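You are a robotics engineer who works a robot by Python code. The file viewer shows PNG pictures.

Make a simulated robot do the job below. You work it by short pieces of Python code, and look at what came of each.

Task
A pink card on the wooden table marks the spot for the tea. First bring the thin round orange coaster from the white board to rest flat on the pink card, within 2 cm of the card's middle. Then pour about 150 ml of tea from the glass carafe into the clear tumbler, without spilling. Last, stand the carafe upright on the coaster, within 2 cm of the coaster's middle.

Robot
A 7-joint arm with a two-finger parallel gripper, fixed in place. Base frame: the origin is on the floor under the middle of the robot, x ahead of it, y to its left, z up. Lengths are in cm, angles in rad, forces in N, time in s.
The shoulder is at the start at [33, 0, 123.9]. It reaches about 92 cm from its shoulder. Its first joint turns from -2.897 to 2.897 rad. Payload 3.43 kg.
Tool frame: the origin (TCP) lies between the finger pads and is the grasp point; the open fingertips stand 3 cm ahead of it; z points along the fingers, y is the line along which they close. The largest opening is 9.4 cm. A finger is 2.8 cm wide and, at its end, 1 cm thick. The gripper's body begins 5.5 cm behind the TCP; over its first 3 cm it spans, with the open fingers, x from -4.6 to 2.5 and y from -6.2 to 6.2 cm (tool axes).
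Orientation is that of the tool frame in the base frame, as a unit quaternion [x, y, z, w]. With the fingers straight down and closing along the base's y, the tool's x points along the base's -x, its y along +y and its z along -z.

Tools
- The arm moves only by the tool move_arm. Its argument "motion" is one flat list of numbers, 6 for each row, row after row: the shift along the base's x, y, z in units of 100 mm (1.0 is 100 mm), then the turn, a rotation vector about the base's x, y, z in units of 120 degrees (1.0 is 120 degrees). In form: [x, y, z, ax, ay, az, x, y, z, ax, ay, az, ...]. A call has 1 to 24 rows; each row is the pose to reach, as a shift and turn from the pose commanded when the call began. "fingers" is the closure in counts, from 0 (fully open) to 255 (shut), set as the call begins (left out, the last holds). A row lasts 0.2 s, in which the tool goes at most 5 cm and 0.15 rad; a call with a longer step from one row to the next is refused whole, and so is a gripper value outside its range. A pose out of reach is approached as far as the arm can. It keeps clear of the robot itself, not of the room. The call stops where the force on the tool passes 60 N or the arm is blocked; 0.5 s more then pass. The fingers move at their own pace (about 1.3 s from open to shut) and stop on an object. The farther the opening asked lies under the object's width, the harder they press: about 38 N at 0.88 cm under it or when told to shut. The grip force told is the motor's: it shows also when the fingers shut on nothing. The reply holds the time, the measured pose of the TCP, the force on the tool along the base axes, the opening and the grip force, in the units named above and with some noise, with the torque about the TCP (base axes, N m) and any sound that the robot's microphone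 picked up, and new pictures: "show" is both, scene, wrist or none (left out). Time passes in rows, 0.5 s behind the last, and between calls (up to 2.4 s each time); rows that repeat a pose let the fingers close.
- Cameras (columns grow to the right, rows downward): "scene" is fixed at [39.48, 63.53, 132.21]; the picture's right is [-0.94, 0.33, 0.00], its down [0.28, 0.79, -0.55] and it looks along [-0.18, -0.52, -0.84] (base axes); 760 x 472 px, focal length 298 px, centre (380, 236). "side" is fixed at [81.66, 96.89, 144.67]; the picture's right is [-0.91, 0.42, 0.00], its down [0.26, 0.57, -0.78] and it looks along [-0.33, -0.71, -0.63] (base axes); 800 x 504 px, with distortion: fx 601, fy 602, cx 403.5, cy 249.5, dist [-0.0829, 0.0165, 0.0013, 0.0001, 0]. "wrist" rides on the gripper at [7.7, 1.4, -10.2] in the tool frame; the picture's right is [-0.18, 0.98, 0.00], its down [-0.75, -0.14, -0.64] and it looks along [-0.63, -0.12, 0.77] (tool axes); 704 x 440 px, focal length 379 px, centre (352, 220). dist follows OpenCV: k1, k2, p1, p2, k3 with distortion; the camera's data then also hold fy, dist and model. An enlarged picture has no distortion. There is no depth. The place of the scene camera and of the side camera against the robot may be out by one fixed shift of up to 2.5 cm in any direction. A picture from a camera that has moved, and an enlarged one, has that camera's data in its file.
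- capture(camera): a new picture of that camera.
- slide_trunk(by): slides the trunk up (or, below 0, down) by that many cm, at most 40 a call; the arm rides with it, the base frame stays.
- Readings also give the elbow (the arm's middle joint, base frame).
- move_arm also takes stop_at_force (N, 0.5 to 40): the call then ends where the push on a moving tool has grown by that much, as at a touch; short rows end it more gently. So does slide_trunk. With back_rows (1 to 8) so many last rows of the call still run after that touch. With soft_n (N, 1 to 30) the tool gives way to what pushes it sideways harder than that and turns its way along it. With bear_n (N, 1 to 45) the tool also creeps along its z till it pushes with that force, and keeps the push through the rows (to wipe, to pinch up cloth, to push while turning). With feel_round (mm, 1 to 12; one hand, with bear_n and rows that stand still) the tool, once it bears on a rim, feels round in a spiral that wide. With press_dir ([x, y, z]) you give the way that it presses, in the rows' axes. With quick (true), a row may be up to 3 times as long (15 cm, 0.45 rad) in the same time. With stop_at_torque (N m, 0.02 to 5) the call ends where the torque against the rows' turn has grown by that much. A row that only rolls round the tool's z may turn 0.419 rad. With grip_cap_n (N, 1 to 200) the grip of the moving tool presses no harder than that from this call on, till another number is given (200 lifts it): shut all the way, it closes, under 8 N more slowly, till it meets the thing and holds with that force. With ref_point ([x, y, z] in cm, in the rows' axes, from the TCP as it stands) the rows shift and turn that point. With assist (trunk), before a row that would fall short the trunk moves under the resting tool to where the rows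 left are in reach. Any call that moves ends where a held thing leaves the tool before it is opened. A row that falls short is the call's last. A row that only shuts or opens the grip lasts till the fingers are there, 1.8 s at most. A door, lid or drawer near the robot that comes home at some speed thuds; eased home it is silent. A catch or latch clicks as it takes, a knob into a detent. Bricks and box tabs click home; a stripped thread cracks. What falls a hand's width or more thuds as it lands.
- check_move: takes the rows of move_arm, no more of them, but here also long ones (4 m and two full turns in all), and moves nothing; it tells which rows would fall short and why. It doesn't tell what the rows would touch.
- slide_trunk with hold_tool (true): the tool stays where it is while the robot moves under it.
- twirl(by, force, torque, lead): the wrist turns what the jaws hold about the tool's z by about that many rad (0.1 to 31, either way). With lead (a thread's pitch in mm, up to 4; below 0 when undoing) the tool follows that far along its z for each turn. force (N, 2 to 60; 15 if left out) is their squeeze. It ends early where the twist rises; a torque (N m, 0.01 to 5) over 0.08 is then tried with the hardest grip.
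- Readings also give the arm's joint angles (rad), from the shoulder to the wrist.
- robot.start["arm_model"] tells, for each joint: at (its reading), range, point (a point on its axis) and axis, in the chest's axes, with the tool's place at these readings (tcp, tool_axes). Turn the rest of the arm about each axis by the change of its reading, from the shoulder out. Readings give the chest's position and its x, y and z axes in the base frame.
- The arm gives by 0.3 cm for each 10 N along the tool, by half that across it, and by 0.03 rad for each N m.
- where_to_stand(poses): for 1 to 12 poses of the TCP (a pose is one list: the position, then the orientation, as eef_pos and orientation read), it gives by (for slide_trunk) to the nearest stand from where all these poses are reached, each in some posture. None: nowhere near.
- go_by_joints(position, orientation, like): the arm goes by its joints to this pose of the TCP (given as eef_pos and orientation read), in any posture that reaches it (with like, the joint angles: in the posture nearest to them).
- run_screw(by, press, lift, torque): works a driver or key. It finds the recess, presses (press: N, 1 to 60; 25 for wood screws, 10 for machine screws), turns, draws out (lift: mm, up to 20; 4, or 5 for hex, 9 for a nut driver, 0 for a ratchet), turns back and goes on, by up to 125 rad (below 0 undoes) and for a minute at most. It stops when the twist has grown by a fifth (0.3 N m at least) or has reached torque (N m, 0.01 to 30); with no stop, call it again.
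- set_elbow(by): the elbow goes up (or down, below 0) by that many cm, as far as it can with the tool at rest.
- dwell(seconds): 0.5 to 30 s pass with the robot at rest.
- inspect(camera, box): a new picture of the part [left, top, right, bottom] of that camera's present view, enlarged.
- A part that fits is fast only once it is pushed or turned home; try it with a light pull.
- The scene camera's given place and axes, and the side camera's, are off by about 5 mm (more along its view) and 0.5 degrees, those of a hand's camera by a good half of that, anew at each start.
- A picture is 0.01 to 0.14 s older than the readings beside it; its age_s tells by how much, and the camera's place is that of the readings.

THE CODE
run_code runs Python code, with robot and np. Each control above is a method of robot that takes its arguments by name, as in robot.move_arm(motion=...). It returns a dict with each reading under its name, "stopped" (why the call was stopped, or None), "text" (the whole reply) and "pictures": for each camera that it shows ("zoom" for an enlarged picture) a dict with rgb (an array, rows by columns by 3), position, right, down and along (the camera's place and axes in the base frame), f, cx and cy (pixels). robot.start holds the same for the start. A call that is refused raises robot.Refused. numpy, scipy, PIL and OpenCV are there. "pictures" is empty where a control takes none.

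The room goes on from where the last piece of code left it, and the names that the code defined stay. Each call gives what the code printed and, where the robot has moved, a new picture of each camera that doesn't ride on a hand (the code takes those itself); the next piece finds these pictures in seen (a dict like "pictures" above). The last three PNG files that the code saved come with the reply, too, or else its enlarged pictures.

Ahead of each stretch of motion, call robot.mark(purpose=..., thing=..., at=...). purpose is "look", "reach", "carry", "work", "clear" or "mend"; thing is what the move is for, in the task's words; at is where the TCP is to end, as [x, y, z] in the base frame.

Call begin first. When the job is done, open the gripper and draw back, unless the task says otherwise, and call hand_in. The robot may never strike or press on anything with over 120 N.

Request:
begin()

```text
The code runs in /workdir/runs/start0.
time_s: 0.0
eef_pos: [16.32, 36.37, 104.42]
orientation: [0.0, 1.0, 0.0, 0.0]
contact_force: [-0.8, -0.5, -0.6]
wrist_torque: [-0.04, -0.02, 0.01]
opening: 9.4
finger_force: 0.1
joint angles: [-1.035, 1.407, -1.408, 1.955, -1.663, 1.78, -0.175]
elbow: [48.53, 33.51, 118.39]
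trunk travel left (down, up): [-43.4, 17.6]
chest position: [33.13, -0.06, 123.93]
chest axes: [[1.0, 0.0, -0.0001], [0.0, 1.0, -0.0002], [0.0001, 0.0002, 1.0]]
at 0 s; pictures: scene, side
```

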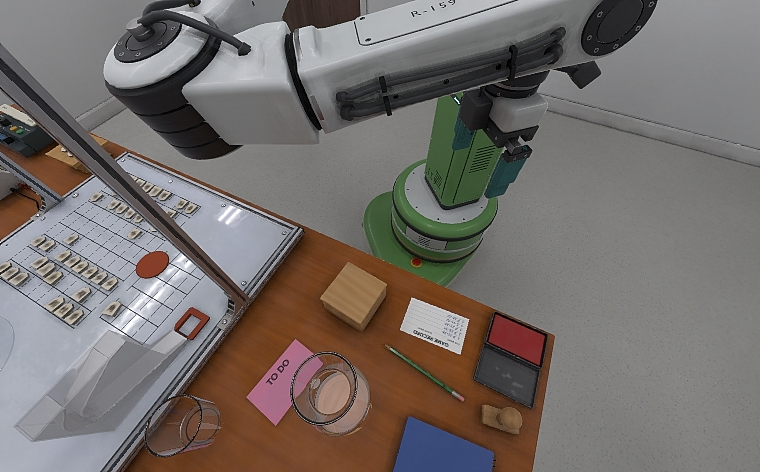

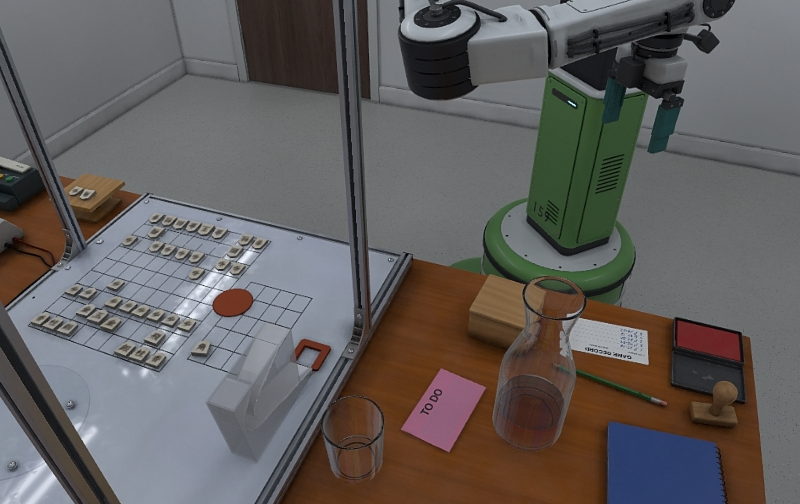

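```python
from PIL import Image
import json
print(robot.start.keys())
for k,v in robot.start.items():
    if k not in('pictures','text'): print(k,v)
for c,p in robot.start['pictures'].items():
    print(c,{k:v for k,v in p.items() if k!='rgb'})
def sv(p,n): Image.fromarray(np.asarray(p['rgb']).astype('uint8')).save(n)
z1=robot.inspect(camera='side',box=[160,230,400,400]); print({k:v for k,v in z1['pictures']['zoom'].items() if k!='rgb'}, z1['pictures']['zoom']['rgb'].shape)
z2=robot.inspect(camera='side',box=[300,260,640,500])
z3=robot.inspect(camera='scene',box=[110,220,430,472])
```

```text
dict_keys(['stopped', 'text', 'time_s', 'eef_pos', 'orientation', 'contact_force', 'wrist_torque', 'opening', 'finger_force', 'joint angles', 'elbow', 'trunk travel left (down, up)', 'chest position', 'chest axes', 'pictures', 'arm_model'])
stopped None
time_s 0.0
eef_pos [16.32, 36.37, 104.42]
orientation [0.0, 1.0, 0.0, 0.0]
contact_force [-0.8, -0.5, -0.6]
wrist_torque [-0.04, -0.02, 0.01]
opening 9.4
finger_force 0.1
joint angles [-1.035, 1.407, -1.408, 1.955, -1.663, 1.78, -0.175]
elbow [48.53, 33.51, 118.39]
trunk travel left (down, up) [-43.4, 17.6]
chest position [33.13, -0.06, 123.93]
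chest axes [[1.0, 0.0, -0.0001], [0.0, 1.0, -0.0002], [0.0001, 0.0002, 1.0]]
arm_model {'at': [-1.03515, 1.40726, -1.40918, 1.95459, -1.664, 1.78093, -0.17401], 'range': [[-2.86234, 2.86234], [-1.15192, 2.16421], [-2.56563, 2.56563], [0.03491, 2.56563], [-2.86234, 2.86234], [-2.00713, 2.00713], [-3.00197, 3.00197]], 'point': [[-0.01, -0.02, 10.02], [-0.01, -0.02, 0.02], [5.59, 9.42, -1.79], [15.54, 33.43, -5.41], [5.98, 38.92, -3.56], [-16.7, 36.36, 1.09], [-16.69, 36.36, -5.91]], 'axis': [[0.0001, 0.0002, -1.0], [0.8599, -0.5104, 0.0], [0.5036, 0.8485, -0.1626], [0.2203, 0.0559, 0.9738], [-0.9632, 0.1702, 0.2081], [-0.1739, -0.9848, 0.0003], [0.0004, -0.0004, -1.0]], 'slides': [False, False, False, False, False, False, False], 'tcp': [-16.69, 36.35, -19.41], 'tool_axes': [[-1.0, 0.0009, -0.0004], [0.0009, 1.0, -0.0004], [0.0004, -0.0004, -1.0]]}
scene {'position': array([ 39.48,  63.53, 132.21]), 'right': array([-0.9443,  0.3291,  0.    ]), 'down': array([ 0.2758,  0.7913, -0.5457]), 'along': array([-0.1796, -0.5153, -0.838 ]), 'f': 298.2, 'cx': 380.0, 'cy': 236.0, 'age_s': 0.112}
wrist {'position': array([  8.58,  37.93, 114.5 ]), 'right': array([ 0.1849,  0.9827, -0.0012]), 'down': array([ 0.753 , -0.1408,  0.6428]), 'along': array([ 0.6315, -0.1197, -0.7661]), 'f': 379.0, 'cx': 352.0, 'cy': 220.0, 'age_s': 0.032}
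side {'position': array([ 81.66,  96.89, 144.67]), 'right': array([-0.9089,  0.4171,  0.    ]), 'down': array([ 0.261 ,  0.5686, -0.7801]), 'along': array([-0.3254, -0.709 , -0.6257]), 'f': 601.0, 'cx': 403.5, 'cy': 249.5, 'fy': 602.0, 'dist': array([-0.0829,  0.0165,  0.0013,  0.0001,  0.    ]), 'model': 'radial', 'age_s': 0.115}
{'position': array([ 81.66,  96.89, 144.67]), 'right': array([-0.9089,  0.4171,  0.    ]), 'down': array([ 0.261 ,  0.5686, -0.7801]), 'along': array([-0.3254, -0.709 , -0.6257]), 'f': 1758.9, 'cx': 767.8, 'cy': 58.1, 'age_s': 0.115} (506, 800, 3)
at 0 s; pictures: 002_zoom.png, 003_zoom.png, 004_zoom.png
```

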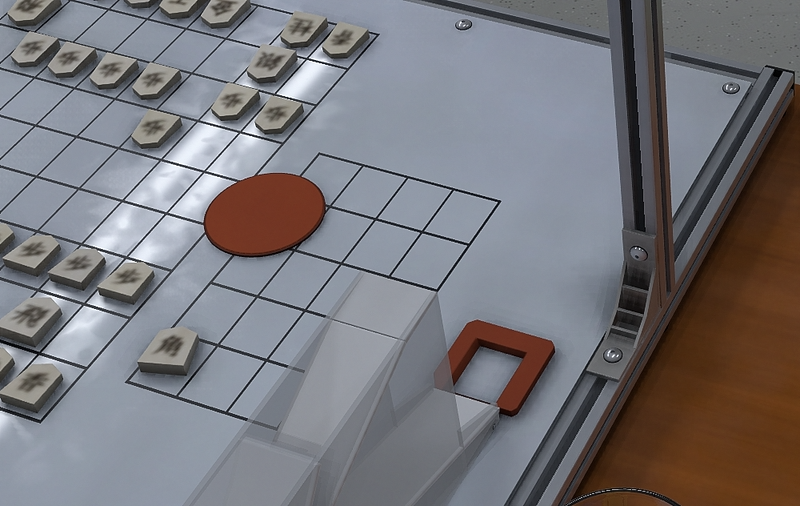

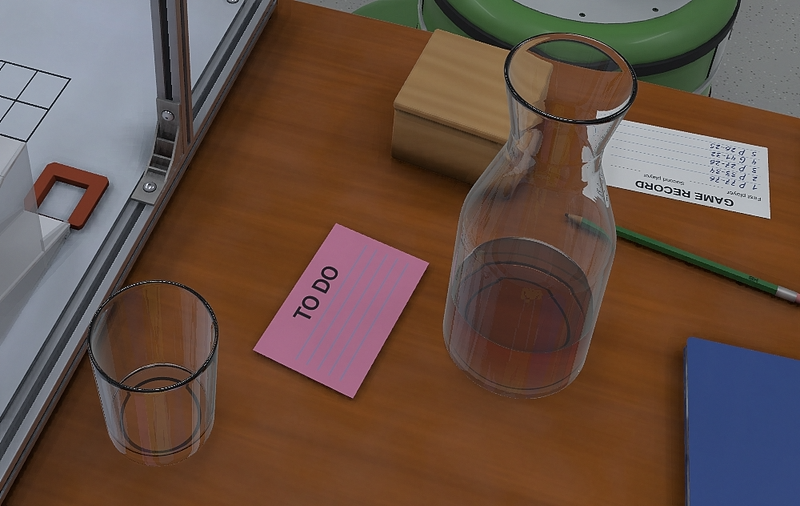

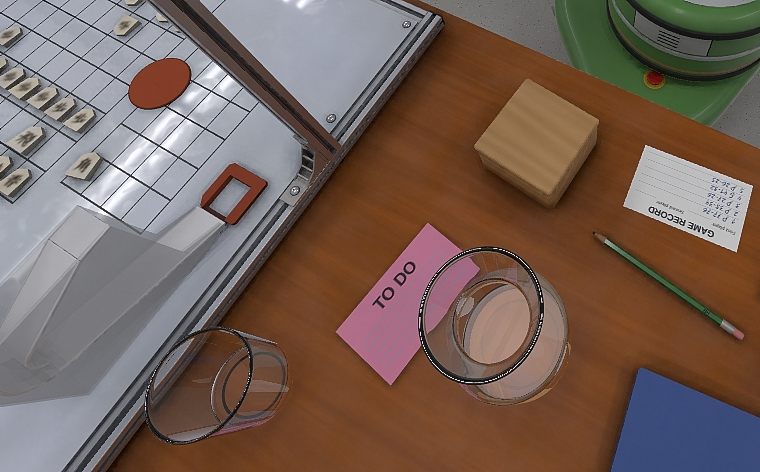

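```python
Z={'s1':z1['pictures']['zoom'],'s2':z2['pictures']['zoom'],'c1':z3['pictures']['zoom']}
w=robot.capture(camera='wrist')['pictures']['wrist']; sv(w,'w0.png')
a=robot.inspect(camera='side',box=[0,0,400,252])['pictures']['zoom']; sv(a,'a.png'); Z['s3']=a
b=robot.inspect(camera='scene',box=[0,30,380,266])['pictures']['zoom']; sv(b,'b.png'); Z['c2']=b
```

```text
at 0 s; pictures: w0.png, a.png, b.png
```

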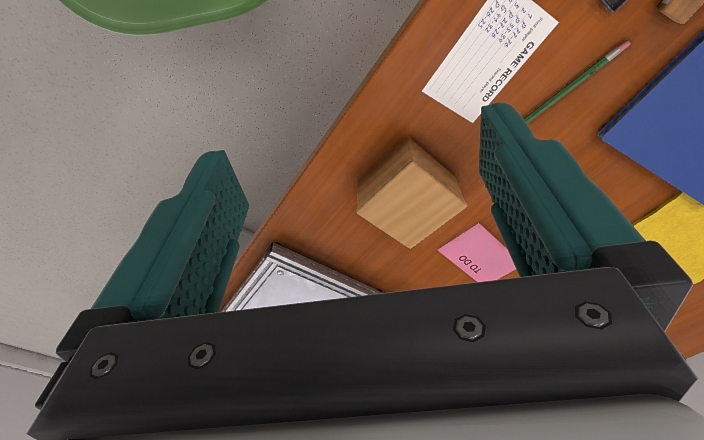

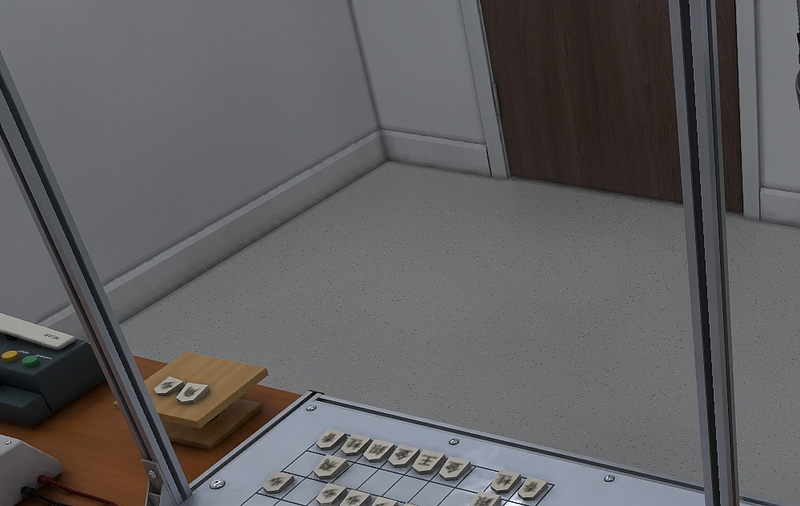

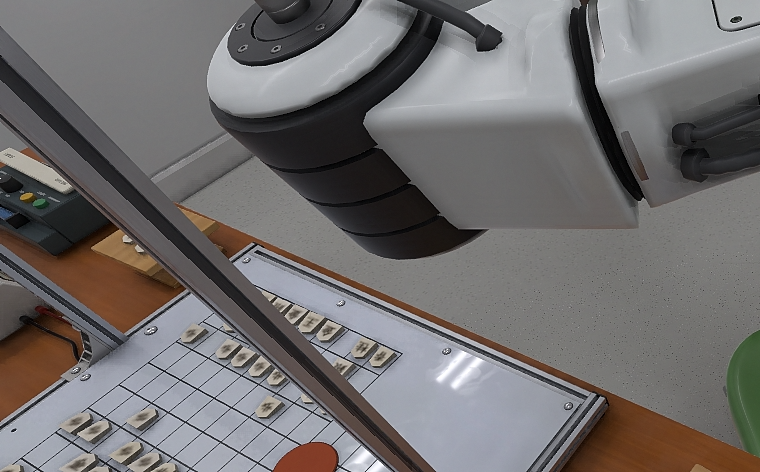

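```python
import cv2
from scipy.spatial.transform import Rotation as R
def ray(p,u,v):
    if p.get('dist') is not None:
        K=np.array([[p['f'],0,p['cx']],[0,p.get('fy',p['f']),p['cy']],[0,0,1]])
        x,y=cv2.undistortPoints(np.array([[[u,v]]],float),K,np.array(p['dist']))[0,0]
    else: x,y=(u-p['cx'])/p['f'],(v-p['cy'])/p['f']
    d=x*np.array(p['right'])+y*np.array(p['down'])+np.array(p['along'])
    return np.array(p['position'],float),d/np.linalg.norm(d)
def tri(*obs):
    A=np.zeros((3,3));b=np.zeros(3);rs=[ray(*o) for o in obs]
    for o,d in rs:
        M=np.eye(3)-np.outer(d,d);A+=M;b+=M@o
    X=np.linalg.solve(A,b)
    return X.round(2),[round(float(np.linalg.norm(np.cross(X-o,d))),2) for o,d in rs]
def onz(p,u,v,z):
    o,d=ray(p,u,v);return o+d*(z-o[2])/d[2]
def proj(p,X):
    X=np.atleast_2d(np.array(X,float))-p['position']
    x=X@p['right'];y=X@p['down'];z=X@p['along']
    x=x/z;y=y/z
    if p.get('dist') is not None:
        k1,k2,p1,p2,k3=p['dist'];r2=x*x+y*y;s=1+k1*r2+k2*r2**2+k3*r2**3
        x,y=x*s+2*p1*x*y+p2*(r2+2*x*x),y*s+p1*(r2+2*y*y)+2*p2*x*y
    return np.c_[x*p['f']+p['cx'],y*p.get('fy',p['f'])+p['cy']]
S0=robot.start['pictures']['side'];C0=robot.start['pictures']['scene'];W0=w
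s1,s2,c1=Z['s1'],Z['s2'],Z['c1']
print('card')
print(tri((s2,337,223),(c1,428,223)), tri((s2,337,223),(c1,428,223),(W0,477,223)))
print(tri((s2,253,349),(c1,336,332)))
print(tri((s2,353,397),(c1,390,385)))
print(tri((s2,429,263),(c1,480,265)), tri((s2,429,263),(W0,477,223)))
print(tri((s2,337,223),(c1,428,223),(W0,438,251)))
print('coaster',tri((s1,265,213),(c1,160,83)))
print('screw',tri((s1,731,88),(c1,406,24)),tri((s1,613,356),(c1,295,190)))
print('frame corner',tri((s1,794,72),(c1,443,16)))
print('tumbler rim',tri((s2,153,335),(c1,199,385)))
print('carafe rim',tri((s2,570,78),(c1,481,315)))
print('box',tri((s2,393,104),(c1,474,147)),tri((s2,437,29),(c1,527,78)))
print('gamerec',tri((s2,771,218),(c1,737,252),(W0,474,123)),tri((s2,768,147),(c1,753,177)))
print('bottom', tri((s2,161,420),(c1,250,385)), tri((s2,517,340),(c1,510,343)))
```

```text
card
(array([50.43, 43.5 , 71.34]), [0.18, 0.18]) (array([49.63, 46.12, 72.87]), [2.23, 1.88, 3.87])
(array([60.76, 50.72, 70.99]), [0.14, 0.14])
(array([56.34, 56.92, 71.2 ]), [0.03, 0.03])
(array([46.09, 49.55, 71.38]), [0.03, 0.03]) (array([46.8 , 49.6 , 72.36]), [0.57, 0.57])
(array([50.78, 43.77, 72.59]), [0.4, 0.71, 0.84])
coaster (array([77.2 , 17.45, 73.38]), [0.32, 0.32])
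screw (array([48.19, 18.99, 73.93]), [0.37, 0.37]) (array([62.71, 36.18, 73.54]), [0.21, 0.21])
frame corner (array([43.64, 18.84, 73.46]), [0.48, 0.48])
tumbler rim (array([68.42, 52.73, 79.69]), [0.17, 0.17])
carafe rim (array([44.05, 57.8 , 96.23]), [0.17, 0.17])
box (array([43.53, 39.28, 77.26]), [0.29, 0.29]) (array([36.17, 33.54, 77.7 ]), [0.3, 0.3])
gamerec (array([24.83, 54.6 , 75.92]), [4.51, 3.98, 8.27]) (array([15.21, 50.73, 71.31]), [0.18, 0.18])
bottom (array([68.62, 52.74, 70.78]), [0.14, 0.14]) (array([44.63, 57.81, 72.17]), [0.49, 0.49])
at 0 s; pictures: none, as the robot has not moved
```

```python
def zoom(cam,box,name=None):
    p=robot.inspect(camera=cam,box=box)['pictures']['zoom']
    if name: sv(p,name+'.png'); Z[name]=p
    return p
zoom('side',[400,265,670,460],'s_car');zoom('side',[280,385,470,490],'s_tum');zoom('side',[170,260,300,342],'s_coa')
print([Z[k]['rgb'].shape for k in ('s_car','s_tum','s_coa')])
```

```text
[(506, 800, 3), (506, 800, 3), (506, 800, 3)]
at 0 s; pictures: s_car.png, s_tum.png, s_coa.png
```

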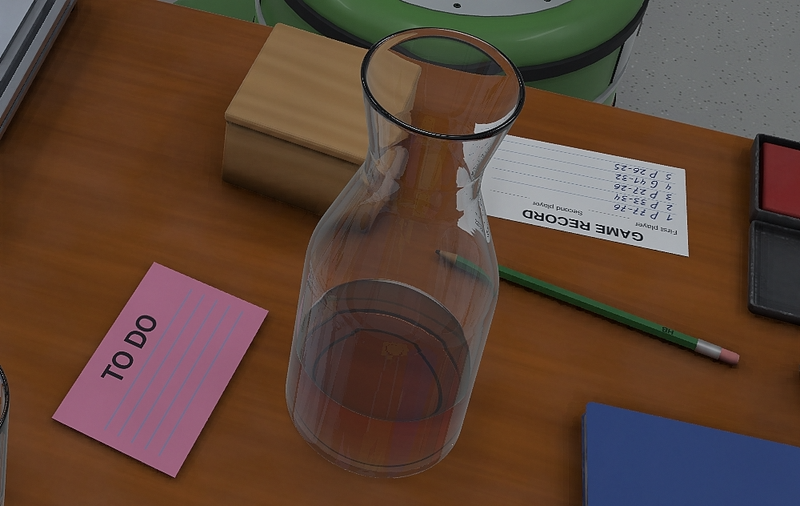

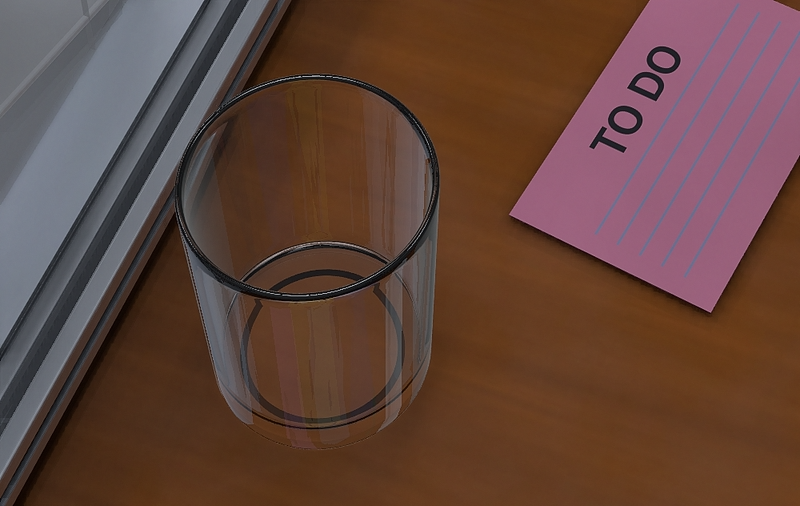

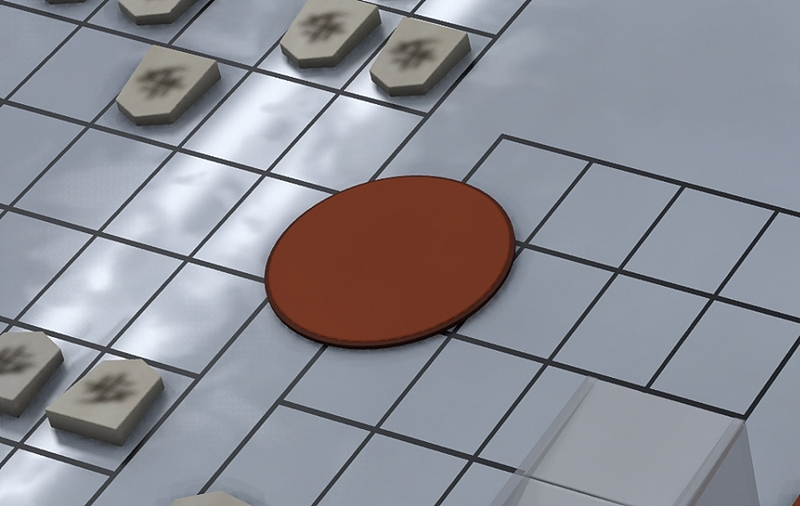

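```python
zoom('scene',[240,330,410,445],'c_car');zoom('scene',[120,380,250,468],'c_tum');zoom('scene',[90,225,220,305],'c_coa')
```

```text
at 0 s; pictures: c_car.png, c_tum.png, c_coa.png
```

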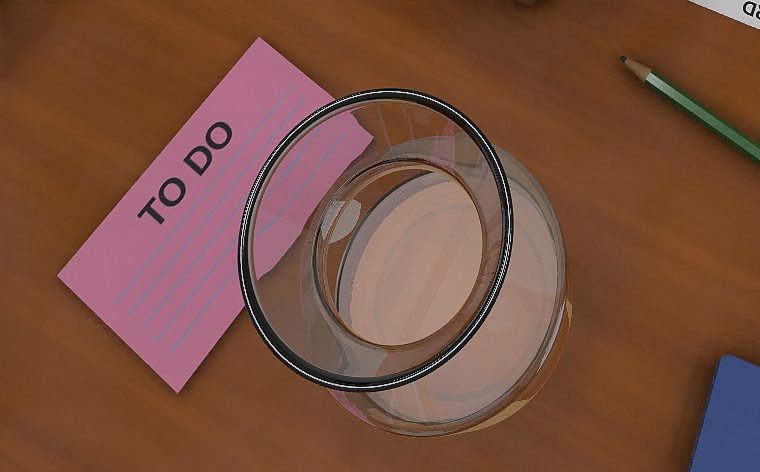

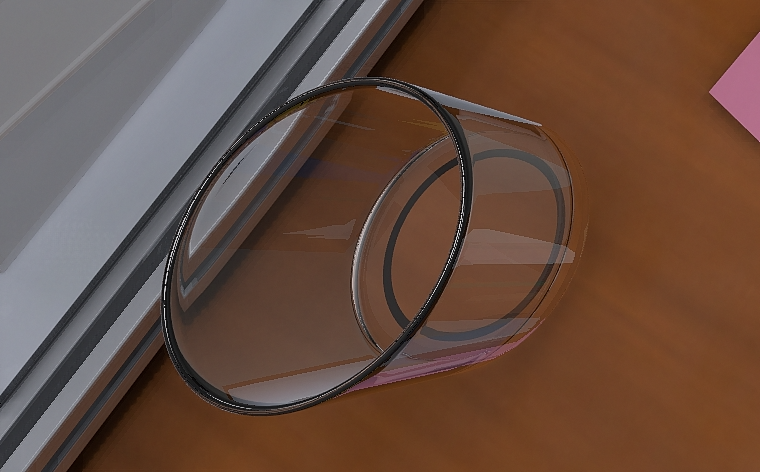

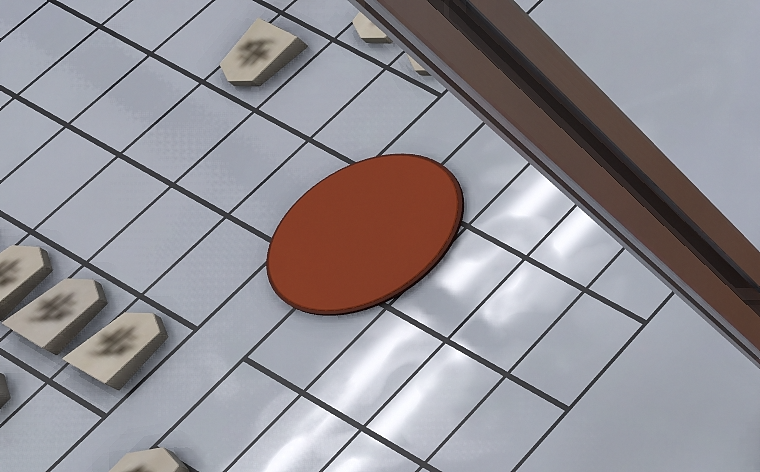

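```python
zoom('wrist',[340,110,580,290],'w_a');zoom('wrist',[410,0,660,156],'w_b');zoom('wrist',[210,220,390,332],'w_c')
```

```text
at 0 s; pictures: w_a.png, w_b.png, w_c.png
```

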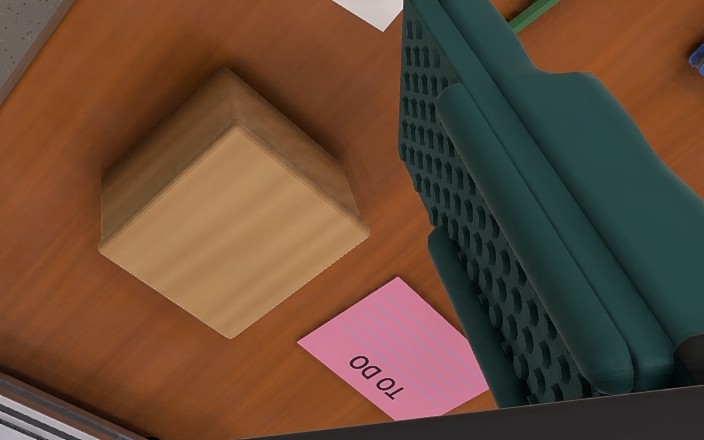

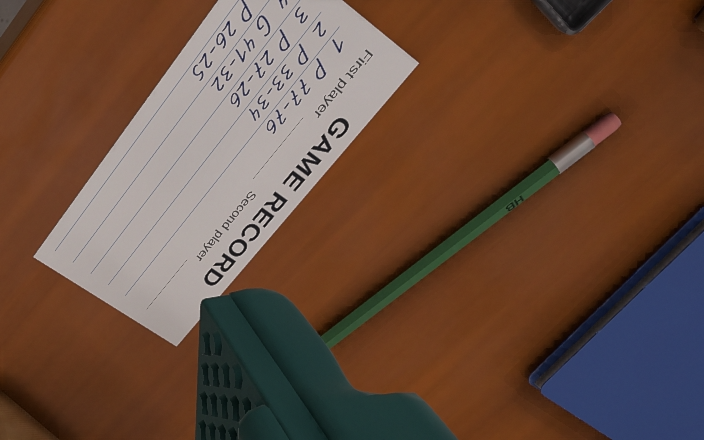

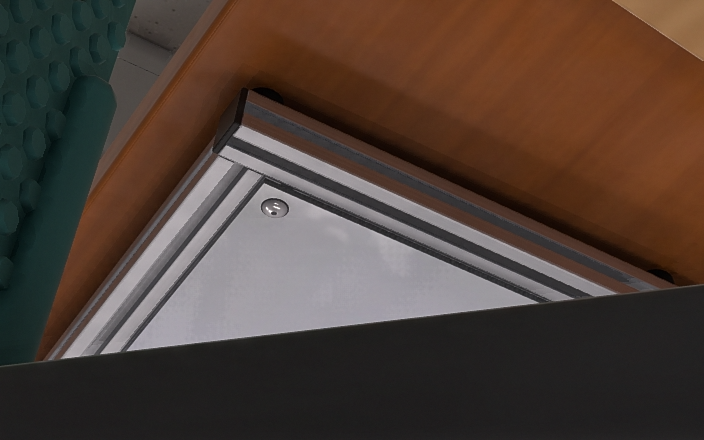

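```python
from scipy.optimize import least_squares
Z['S0']=S0;Z['C0']=C0;Z['W0']=W0
def camof(n): return {'s':'s','c':'c','w':'w'}[n[0].lower()]
feat={
 'cA':('T',[('s_car',155,262),('c_car',260,37),('w_a',297,342)]),
 'cB':('T',[('s_car',269,311),('w_a',398,277)]),
 'cC':('T',[('s_car',175,477),('c_car',178,393),('s_tum',711,312)]),
 'cD':('T',[('s_car',52,417),('c_car',57,275),('s_tum',509,215),('c_tum',709,92)]),
 'g1':('T',[('s_car',689,256),('c1',737,252),('w_b',419,63)]),
 'g2':('T',[('c1',623,206),('w_b',177,346)]),
 'g3':('T',[('c1',645,145),('w_b',33,257)]),
 'g4':('T',[('s_car',685,168),('c1',753,177)]),
 'scr':(None,[('s1',731,88),('c1',406,24),('w_c',274,207)]),
 'scr2':(None,[('s1',613,356),('c1',295,190)]),
 'ptip':(None,[('s_car',436,252),('c_car',621,58)]),
 'pend':(None,[('s_car',738,359),('c1',743,337),('w_b',619,119)]),
 'b1':('B',[('s_coa',282,403),('c_coa',246,359)]),
 'b2':('B',[('s_coa',744,417),('c_coa',567,408)]),
 'b3':('B',[('s_coa',196,377),('c_coa',197,328)]),
 'b4':('B',[('s_coa',112,472),('c_coa',105,415)]),
 'b5':('B',[('s_coa',425,115),('c_coa',440,95)]),
}
CAL={'s':(np.zeros(3),np.zeros(3)),'c':(np.zeros(3),np.zeros(3)),'w':(np.zeros(3),np.zeros(3))}
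def adj(p,cam,cal=None):
    dp,dr=(cal or CAL)[cam];q=dict(p)
    if cam=='w':
        B=np.array([p['right'],p['down'],p['along']]).T;dp=B@dp;dr=B@dr
    Rm=R.from_rotvec(dr).as_matrix()
    q['position']=np.array(p['position'])+dp
    for k in('right','down','along'): q[k]=Rm@np.array(p[k])
    return q
def bundle(feat,extra=None):
    names=list(feat)
    X0=[tri(*[(Z[n],u,v) for n,u,v in feat[k][1]])[0] for k in names]
    x0=np.r_[np.zeros(21),71.2,73.3,np.ravel(X0)]
    def cal(x): return {'s':(x[0:3]+x[3:6],x[6:9]),'c':(x[0:3]+x[9:12],x[12:15]),'w':(x[15:18],x[18:21])}
    def res(x):
        c=cal(x);r=[x[0:3]/1.3,x[3:6]/.4,x[6:9]/.006,x[9:12]/.4,x[12:15]/.006,x[15:18]/.2,x[18:21]/.0035]
        for i,k in enumerate(names):
            X=x[23+3*i:26+3*i]
            for n,u,v in feat[k][1]:
                r.append((proj(adj(Z[n],camof(n),c),X)[0]-[u,v])/1.5)
            if feat[k][0]: r.append([(X[2]-x[21 if feat[k][0]=='T' else 22])/.05])
        if extra: r.append(extra(x))
        return np.concatenate(r)
    s=least_squares(res,x0);x=s.x
    cov=np.linalg.inv(s.jac.T@s.jac)
    print('cost',s.cost,'shift',x[:3].round(2),'T',x[21].round(2),'B',x[22].round(2),'sd',np.sqrt(np.diag(cov))[21:26].round(2))
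    return cal(x),{k:x[23+3*i:26+3*i] for i,k in enumerate(names)},x[21],x[22]
CAL,P,zT,zB=bundle(feat)
print(CAL)
for k in P: print(k,P[k].round(2))
```

```text
cost 15.42444615280315 shift [ 1.16 -0.16  1.24] T 72.0 B 74.64 sd [0.5  0.51 0.49 0.29 0.5 ]
{'s': (array([ 1.21372087, -0.29374991,  0.9397358 ]), array([ 0.00237464, -0.00239405, -0.00172723])), 'c': (array([ 1.20667281, -0.03925788,  1.66737037]), array([-1.24379172e-03, -5.58884467e-06,  5.02580103e-03])), 'w': (array([-0.00132376, -0.0400596 ,  0.00484703]), array([ 0.0012854 , -0.00162707, -0.00099065]))}
cA [51.81 43.25 72.01]
cB [47.39 49.42 72.02]
cC [57.72 56.88 72.  ]
cD [62.22 50.67 71.99]
g1 [21.56 56.72 72.01]
g2 [31.17 48.34 71.99]
g3 [26.17 42.56 71.99]
g4 [16.29 50.59 71.98]
scr [49.57 18.74 74.81]
scr2 [64.15 36.13 74.64]
ptip [35.34 49.87 71.83]
pend [24.75 64.03 72.46]
b1 [82.45 21.81 74.64]
b2 [71.3  27.61 74.66]
b3 [84.37 19.82 74.61]
b4 [87.03 22.49 74.64]
b5 [76.33 11.79 74.63]
at 0 s; pictures: none, as the robot has not moved
```

```python
def A(n): return adj(Z[n],camof(n))
def fitcircle(obs,x0,zfix=None):
    def res(x):
        r=[]
        z=x[2] if zfix is None else zfix
        for n,pts in obs:
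            p=A(n)
            for u,v in pts:
                X=onz(p,u,v,z); r.append(np.hypot(X[0]-x[0],X[1]-x[1])-x[3])
        return r
    s=least_squares(res,x0);return s.x.round(2),np.std(s.fun).round(3)
print('coaster',fitcircle([('s_coa',[(265,275),(415,176),(515,237),(345,344),(470,184),(290,220),(480,303),(290,326)]),('c_coa',[(267,262),(405,154),(463,200),(328,314),(330,176),(420,279)])],[78,17,75,3.5]))
print('tum rim',fitcircle([('s_tum',[(175,195),(320,75),(439,178),(295,301),(221,107),(400,270)]),('c_tum',[(162,310),(370,77),(473,190),(260,416),(230,148),(400,352)])],[70,52,81,3.5]))
print('car rim',fitcircle([('s_car',[(361,72),(430,27),(525,92),(455,139)]),('c_car',[(238,258),(390,89),(514,220),(360,392)])],[45,58,97,3.5]))
print('car neck in',fitcircle([('c_car',[(313,255),(415,158),(484,240),(388,346)])],[45,58,92,2],zfix=91.5))
print('tum base',fitcircle([('s_tum',[(222,400),(322,449),(420,395),(270,440),(380,435)])],[70,52,72,3.5],zfix=72.1))
print('car base',fitcircle([('s_car',[(287,410),(380,478),(320,458),(440,463)])],[45,58,72,4.5],zfix=72.3))
print('card c',np.mean([P[k] for k in('cA','cB','cC','cD')],0))
# post
for n,pts in [('S0',[(348,0),(361,310)]),('C0',[(0,62),(240,300)])]:
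    print(n,[ray(A(n),*q) for q in pts])
```

```text
coaster (array([78.59, 17.64, 74.81,  3.45]), np.float64(0.046))
tum rim (array([69.8 , 52.66, 80.83,  4.06]), np.float64(0.051))
car rim (array([45.27, 57.5 , 97.05,  3.71]), np.float64(0.071))
car neck in (array([45.37, 57.37, 91.08,  2.61]), np.float64(0.018))
tum base (array([69.78, 52.66, 72.8 ,  3.71]), np.float64(0.032))
car base (array([45.4 , 57.47, 68.78,  4.97]), np.float64(0.052))
card c [54.78373664 50.05500121 72.002959  ]
S0 [(array([ 82.87372087,  96.59625009, 145.6097358 ]), array([-0.32230819, -0.90564806, -0.27553407])), (array([ 82.87372087,  96.59625009, 145.6097358 ]), array([-0.2325357 , -0.67415249, -0.70103179]))]
C0 [(array([ 40.68667281,  63.49074212, 133.87737037]), array([ 0.50520037, -0.80889401, -0.30077078])), (array([ 40.68667281,  63.49074212, 133.87737037]), array([ 0.28918141, -0.44387652, -0.84814371]))]
at 0 s; pictures: none, as the robot has not moved
```

```python
zoom('side',[470,270,620,370],'s_neck');zoom('side',[455,360,615,460],'s_body')
from PIL import ImageDraw
def circ(c,r,z,n=90):
    t=np.linspace(0,2*np.pi,n);return np.c_[c[0]+r*np.cos(t),c[1]+r*np.sin(t),np.full(n,z)]
def overlay(n,curves,out,p=None):
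    p=p or A(n);im=Image.fromarray(np.asarray(p['rgb']).astype('uint8'));d=ImageDraw.Draw(im)
    for c in curves:
        uv=proj(p,c)
        for q in uv: d.point((q[0],q[1]),fill=(0,255,0))
    im.save(out)
CAR=np.array([45.33,57.47])
prof=[(72.3,4.9),(76,4.95),(80,4.95),(84,4.9),(87,4.3),(91,2.85),(93,2.85),(97,3.7)]
overlay('s_car',[circ(CAR,r,z,200) for z,r in prof],'o1.png')
```

```text
at 0 s; pictures: s_neck.png, s_body.png, o1.png
```

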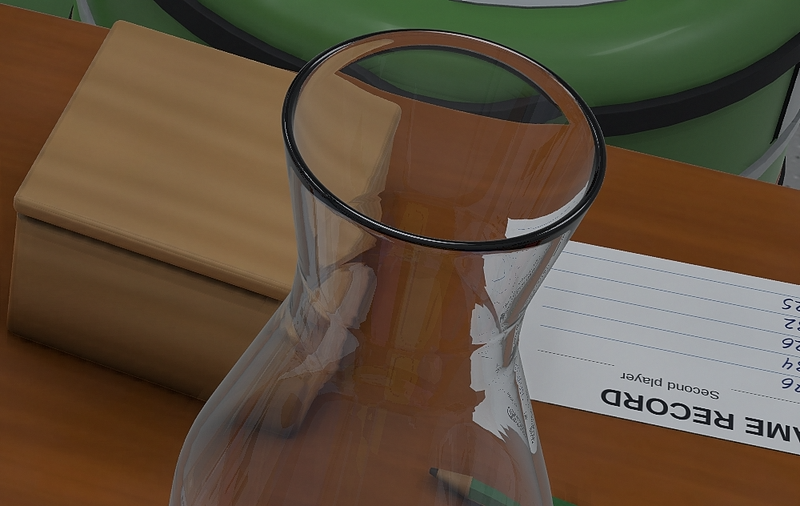

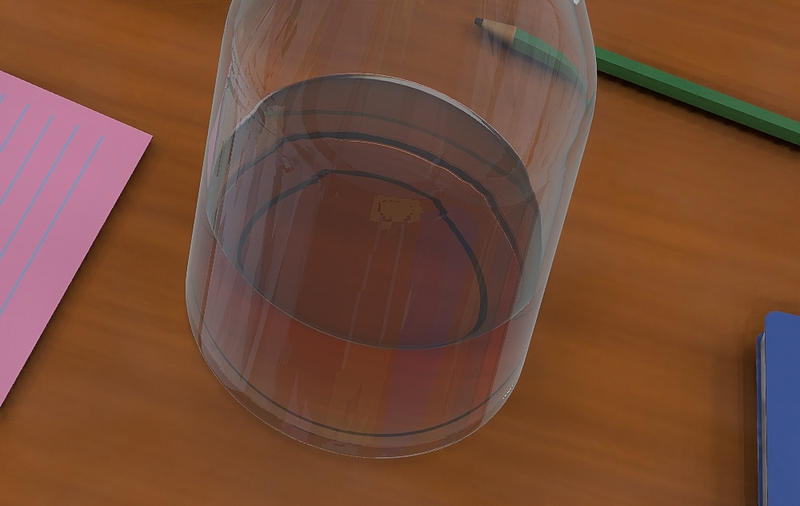

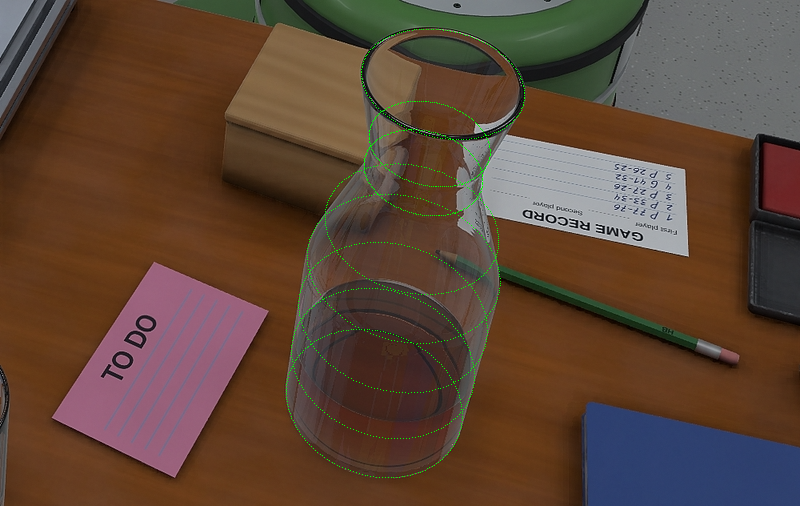

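```python
sil=[('s_neck',q) for q in [(291,180),(296,230),(297,265),(290,295),(265,330),(230,375),(200,415),(180,460),(170,500),(575,230),(550,275),(530,305),(521,335),(523,370),(533,410),(543,460),(552,500)]]+[('s_body',q) for q in [(232,0),(215,100),(200,200),(186,290),(590,20),(597,70),(585,150),(560,240),(530,345),(515,390)]]
zs=np.arange(72,97.1,1.)
L=[];Rr=[]
for n,(u,v) in sil:
    r=[np.linalg.norm(onz(A(n),u,v,z)[:2]-CAR) for z in zs]
    (L if u<400 else Rr).append(r)
for z,a,b in zip(zs,np.min(L,0),np.min(Rr,0)): print(z,round(a,2),round(b,2),round((a+b)/2,2))
def fitz(n,pts,c,r0=4.7,z0=77):
    s=least_squares(lambda x:[np.linalg.norm(onz(A(n),u,v,x[0])[:2]-c)-x[1] for u,v in pts],[z0,r0]);return s.x.round(2),np.std(s.fun).round(2)
print('level',fitz('s_body',[(420,348),(370,73),(208,210),(541,235),(300,315),(500,325),(260,105),(480,120)],CAR))
print('inner bottom line',fitz('s_body',[(385,436),(230,370),(300,420),(470,415)],CAR))
TUM=np.array([69.8,52.66])
print('tum inner bottom',fitz('s_tum',[(322,428),(320,243),(240,278),(260,410),(390,405),(388,262)],TUM,3.4,73))
print('tum inner rim',fitcircle([('s_tum',[(183,197),(320,81),(431,178),(295,292)]),('c_tum',[(172,305),(368,86),(461,190),(258,406)])],[70,52,81,3.5]))
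# posts
def post(o1,o2):
    X=[]
    for (n,a) in (o1,o2):
        o,d=ray(A(n),*a);X.append((o[:2],d[:2]))
    t=np.linalg.solve(np.c_[X[0][1],-X[1][1]],X[1][0]-X[0][0]);return X[0][0]+t[0]*X[0][1]
print('post1',post(('S0',(348,0)),('C0',(0,62))),post(('S0',(361,300)),('C0',(230,288))))
print('post2',post(('S0',(75,240)),('C0',(50,197))),onz(A('S0'),76,250,zB),onz(A('C0'),55,203,zB))
for nm,(u,v) in dict(ring1=(470,321),ring2=(555,343),ring3=(517,413),pc1=(168,350),pc2=(126,281),pc3=(156,127),pc4=(279,113),pc5=(236,100),pc6=(77,266),ghostTL=(361,273),ghostTR=(438,292)).items(): print(nm,onz(A('s1'),u,v,zB+.6).round(1))
print('ghost',tri((A('s1'),361,273),(A('c1'),77,207)),tri((A('s1'),438,292),(A('c1'),113,218)),tri((A('s1'),326,318),(A('c1'),48,243)),tri((A('s1'),404,341),(A('c1'),80,261)),tri((A('s1'),499,406),(A('c1'),225,225)))
print('ring',tri((A('s1'),470,321),(A('c1'),232,163)),tri((A('s1'),555,343),(A('c1'),268,183)))
print('box',tri((A('s2'),393,104),(A('c1'),474,147)),tri((A('s2'),437,29),(A('c1'),527,78)), tri((A('w_a'),369,233),(A('c1'),553,197)), tri((A('w_a'),236,122),(A('c1'),599,122)))
print('notebook',onz(A('s_car'),590,403,73.3),onz(A('S0'),720,444,73.3),'stamp',tri((A('S0'),726,390),(A('C0'),511,418)))
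```

```text
72.0 4.92 4.91 4.91
73.0 5.02 4.95 4.98
74.0 5.11 4.95 5.03
75.0 4.95 5.07 5.01
76.0 4.9 5.29 5.1
77.0 4.98 5.06 5.02
78.0 5.17 4.95 5.06
79.0 5.04 4.97 5.01
80.0 4.92 5.12 5.02
81.0 4.94 5.05 5.0
82.0 4.97 4.94 4.96
83.0 4.96 4.97 4.97
84.0 4.86 4.85 4.85
85.0 4.61 4.6 4.61
86.0 4.22 4.23 4.23
87.0 3.98 3.97 3.98
88.0 3.56 3.62 3.59
89.0 3.3 3.25 3.27
90.0 2.93 3.04 2.98
91.0 2.82 2.8 2.81
92.0 2.78 2.85 2.81
93.0 2.95 2.88 2.91
94.0 3.09 3.12 3.1
95.0 3.28 3.39 3.34
96.0 3.54 3.48 3.51
97.0 4.06 3.88 3.97
level (array([77.17,  4.65]), np.float64(0.11))
inner bottom line (array([73.05,  4.76]), np.float64(0.05))
tum inner bottom (array([72.79,  3.37]), np.float64(0.08))
tum inner rim (array([69.81, 52.65, 80.9 ,  3.78]), np.float64(0.028))
post1 [60.05525041 32.47903428] [60.59378239 32.31081259]
post2 [102.90677096  -9.58019623] [103.47862688  -9.72910782  74.63573032] [103.54978019  -9.63563879  74.63573032]
ring1 [70.4 31.1 75.2]
ring2 [66.8 34.5 75.2]
ring3 [70.1 38.2 75.2]
pc1 [85.5 26.4 75.2]
pc2 [86.7 20.3 75.2]
pc3 [83.   7.8 75.2]
pc4 [75.9  9.7 75.2]
pc5 [78.1  7.3 75.2]
pc6 [89.  18.  75.2]
ghostTL [74.8 25.1 75.2]
ghostTR [71.4 28.3 75.2]
ghost (array([76.19, 37.6 , 87.44]), [0.06, 0.06]) (array([73.34, 39.59, 87.09]), [0.17, 0.17]) (array([78.24, 39.74, 87.27]), [0.23, 0.23]) (array([75.51, 42.23, 87.21]), [0.04, 0.04]) (array([70.81, 37.81, 75.57]), [0.14, 0.14])
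ring (array([70.35, 30.96, 75.03]), [0.03, 0.03]) (array([66.72, 34.52, 75.11]), [0.1, 0.1])
box (array([44.83, 38.92, 77.89]), [0.08, 0.08]) (array([37.33, 32.96, 78.13]), [0.05, 0.05]) (array([38.6 , 46.53, 78.01]), [0.27, 0.27]) (array([31.37, 40.45, 77.68]), [0.07, 0.07])
notebook [35.02211211 63.19510413 73.3       ] [23.36896184 72.95619207 73.3       ] stamp (array([20.54, 68.7 , 78.86]), [0.14, 0.14])
at 0 s; pictures: none, as the robot has not moved
```

```python
AM=robot.start['arm_model'];Q0=np.array(AM['at']);RNG=np.array(AM['range'])
AP=np.array(AM['point'],float);AX=np.array(AM['axis'],float);AX/=np.linalg.norm(AX,axis=1)[:,None]
TCP0=np.array(AM['tcp'],float);TR0=R.from_matrix(np.array(AM['tool_axes']).T).as_matrix()
CH0=np.array(robot.start['chest position'])
def fk(q,ch):
    Rm=np.eye(3);t=np.array(ch,float);Ts=[];pts=[];axs=[]
    for i in range(7):
        pts.append(Rm@AP[i]+t);axs.append(Rm@AX[i])
        Ri=R.from_rotvec(AX[i]*(q[i]-Q0[i])).as_matrix()
        t=t+Rm@(AP[i]-Ri@AP[i]);Rm=Rm@Ri;Ts.append((Rm,t))
    return Rm@TCP0+t,Rm@TR0,np.array(pts),np.array(axs),Ts
p,Rt,pts,axs,Ts=fk(Q0,CH0);print(p,pts.round(1))
p,Rt,pts,axs,Ts=fk(np.zeros(7),np.zeros(3));print(p.round(1),Rt.round(2),pts.round(1),axs.round(2))
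zoom('side',[380,0,760,200],'s_arm');zoom('scene',[380,0,700,210],'c_hand');zoom('scene',[80,0,400,200],'c_elb')
r=robot.check_move(motion=[2.5,-1.2,-1.4,0,0,-0.5, 6.2,-1.9,-2.0,0,0,-1.25]);print(r)
```

```text
[ 16.44  36.29 104.52] [[ 3.310e+01 -1.000e-01  1.340e+02]
 [ 3.310e+01 -1.000e-01  1.240e+02]
 [ 3.870e+01  9.400e+00  1.221e+02]
 [ 4.870e+01  3.340e+01  1.185e+02]
 [ 3.910e+01  3.890e+01  1.204e+02]
 [ 1.640e+01  3.630e+01  1.250e+02]
 [ 1.640e+01  3.630e+01  1.180e+02]]
[ -0.   -6.5 -90.5] [[-1.  0.  0.]
 [ 0.  1.  0.]
 [-0.  0. -1.]] [[ -0.   -0.   10. ]
 [ -0.   -0.    0. ]
 [ -0.   -0.  -11.1]
 [  3.7  -0.  -37.1]
 [ -0.   -0.  -47.6]
 [ -0.   -6.5 -70. ]
 [  0.   -6.5 -77. ]] [[ 0.  0. -1.]
 [-0. -1. -0.]
 [ 0.  0. -1.]
 [-0. -1. -0.]
 [ 0.  0. -1.]
 [-0. -1. -0.]
 [ 0.  0. -1.]]
{'stopped': None, 'text': 'every row is in reach', 'every row is in reach': '', 'pictures': {}}
at 0 s; pictures: scene, side, s_arm.png, c_hand.png, c_elb.png
```

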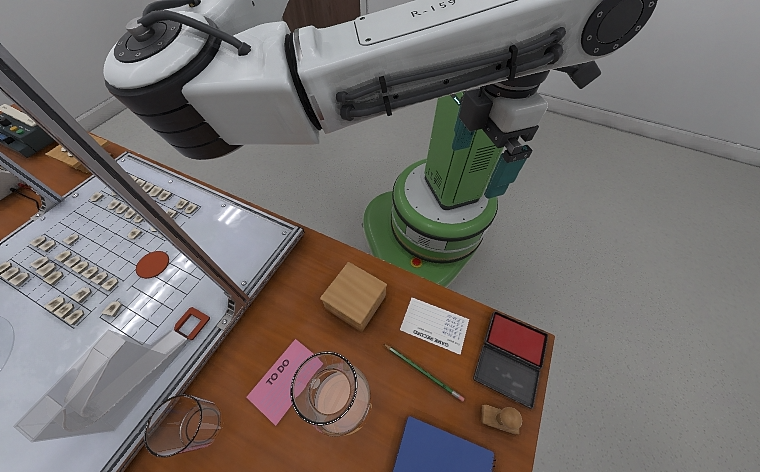

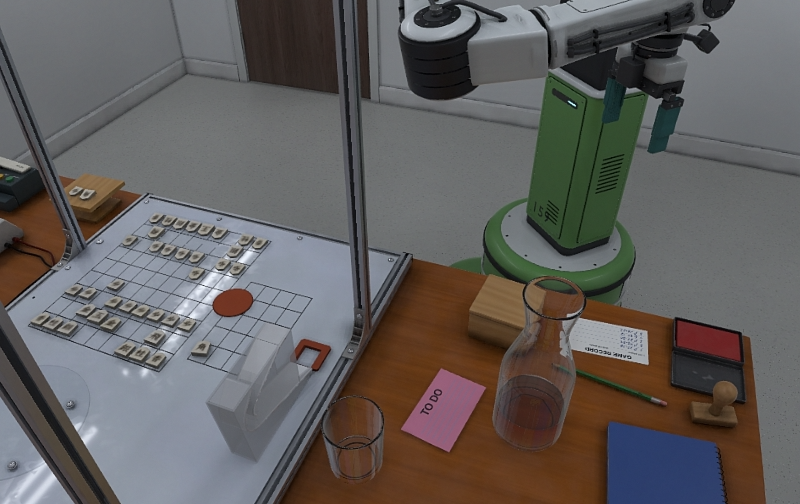

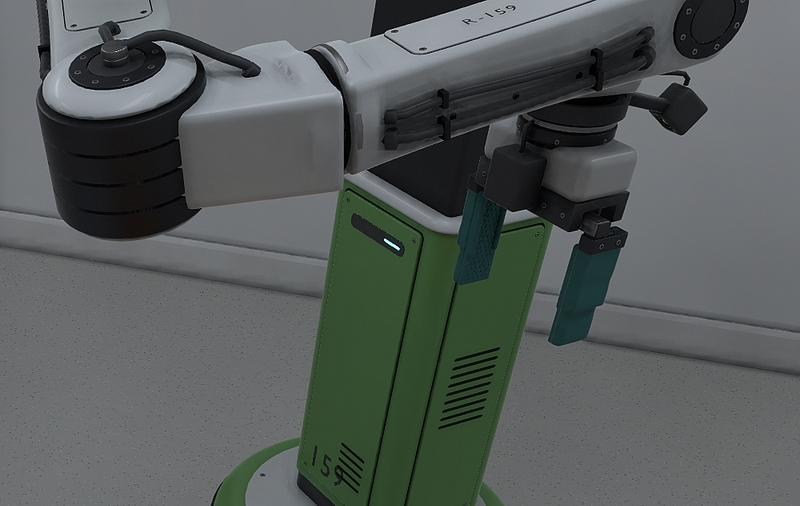

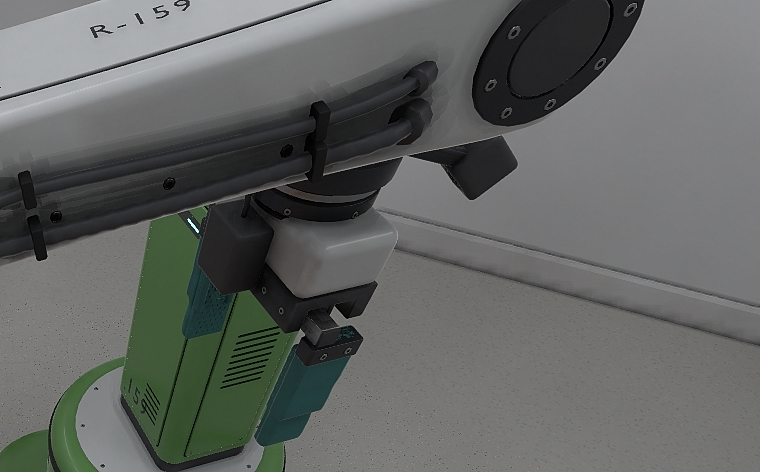

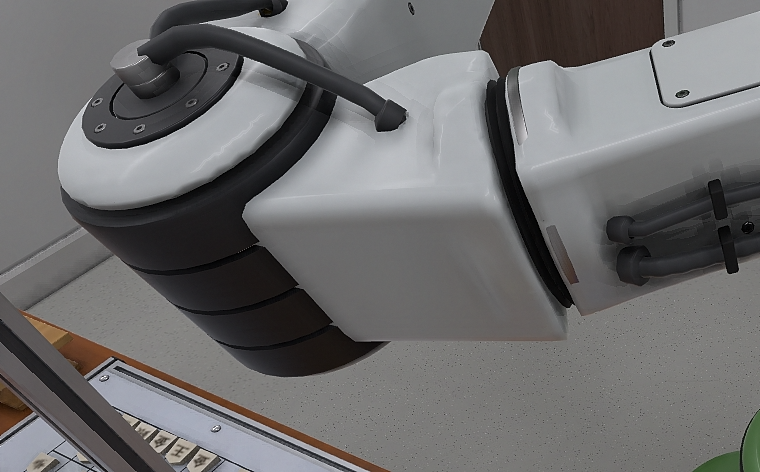

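```python
print('hub',tri((A('s_arm'),711,22),(A('c_hand'),561,37)))
print('elbow cap',tri((A('s_arm'),114,46),(A('c_elb'),130,55)))
print('cam',tri((A('s_arm'),683,108),(A('c_hand'),485,168)))
print('tip',tri((A('s_arm'),568,343),(A('c_hand'),280,442)))
print('conn',tri((A('s_arm'),513,178),(A('c_hand'),232,250)))
print('cable',tri((A('s_arm'),597,60),(A('c_hand'),320,115)),tri((A('s_arm'),443,100),(A('c_hand'),25,185)))
# spheres in zero pose: (link index, centre, radius)
SP=[]
def seg(l,a,b,r,n):
    for t in np.linspace(0,1,n): SP.append((l,np.array(a)*(1-t)+np.array(b)*t,r))
seg(2,(0,0,-8),(2.5,0,-32),5.8,7)
seg(3,(3.7,-2.5,-37.1),(3.7,2.5,-37.1),5.6,3);seg(3,(3.7,-6.5,-37.1),(2,-5.5,-43),2,3)
seg(3,(2,0,-41),(0,0,-46),5.6,3)
seg(4,(0,0,-49),(0,0,-58),4.9,4);seg(4,(0,0.3,-60),(0,0.3,-70),4.3,5)
seg(5,(0,-6.5,-70),(0,-6.5,-77),4.6,3)
_,_,_,_,Tz=fk(np.zeros(7),np.zeros(3))
SPL=[(l,Tz[l][0].T@(c-Tz[l][1]),r) for l,c,r in SP]
HS=[((0,0,-12),3.8),((0,-2,-9),3.2),((0,2,-9),3.2),((-3.3,0,-8.5),2.3),((0,-4.6,-6),2.2),((0,4.6,-6),2.2),((0,0,-6.5),2.8),((8.2,1.5,-11),2.4),((5.5,1,-12),1.5)]
def spheres(q,ch):
    p,Rt,pts,axs,Ts=fk(q,ch)
    C=[Ts[l][0]@c+Ts[l][1] for l,c,r in SPL]+[p+Rt@np.array(c) for c,r in HS]
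    return np.array(C),np.array([s[2] for s in SPL]+[s[1] for s in HS])
def drawsph(p,q,ch,out):
    im=Image.fromarray(np.asarray(p['rgb']).astype('uint8'));d=ImageDraw.Draw(im)
    for c,r in zip(*spheres(q,ch)):
        v=c-p['position'];v/=np.linalg.norm(v);e1=np.cross(v,[0,0,1]);e1/=np.linalg.norm(e1);e2=np.cross(v,e1)
        t=np.linspace(0,6.283,60)[:,None]
        for u in proj(p,c+r*(np.cos(t)*e1+np.sin(t)*e2)): d.point(tuple(u),fill=(255,0,0))
    im.save(out)
drawsph(A('s_arm'),Q0,CH0,'o1.png');drawsph(A('C0'),Q0,CH0,'o2.png')
```

```text
hub (array([ 19.28,  47.59, 125.62]), [0.14, 0.14])
elbow cap (array([ 49.73,  33.62, 124.16]), [0.17, 0.17])
cam (array([ 12.59,  42.55, 118.21]), [0.23, 0.23])
tip (array([ 16.63,  42.59, 101.92]), [0.23, 0.23])
conn (array([ 20.11,  37.07, 112.62]), [0.27, 0.27])
cable (array([ 24.35,  44.97, 123.33]), [0.15, 0.15]) (array([ 33.65,  43.27, 121.86]), [0.13, 0.13])
at 0 s; pictures: o1.png, o2.png
```

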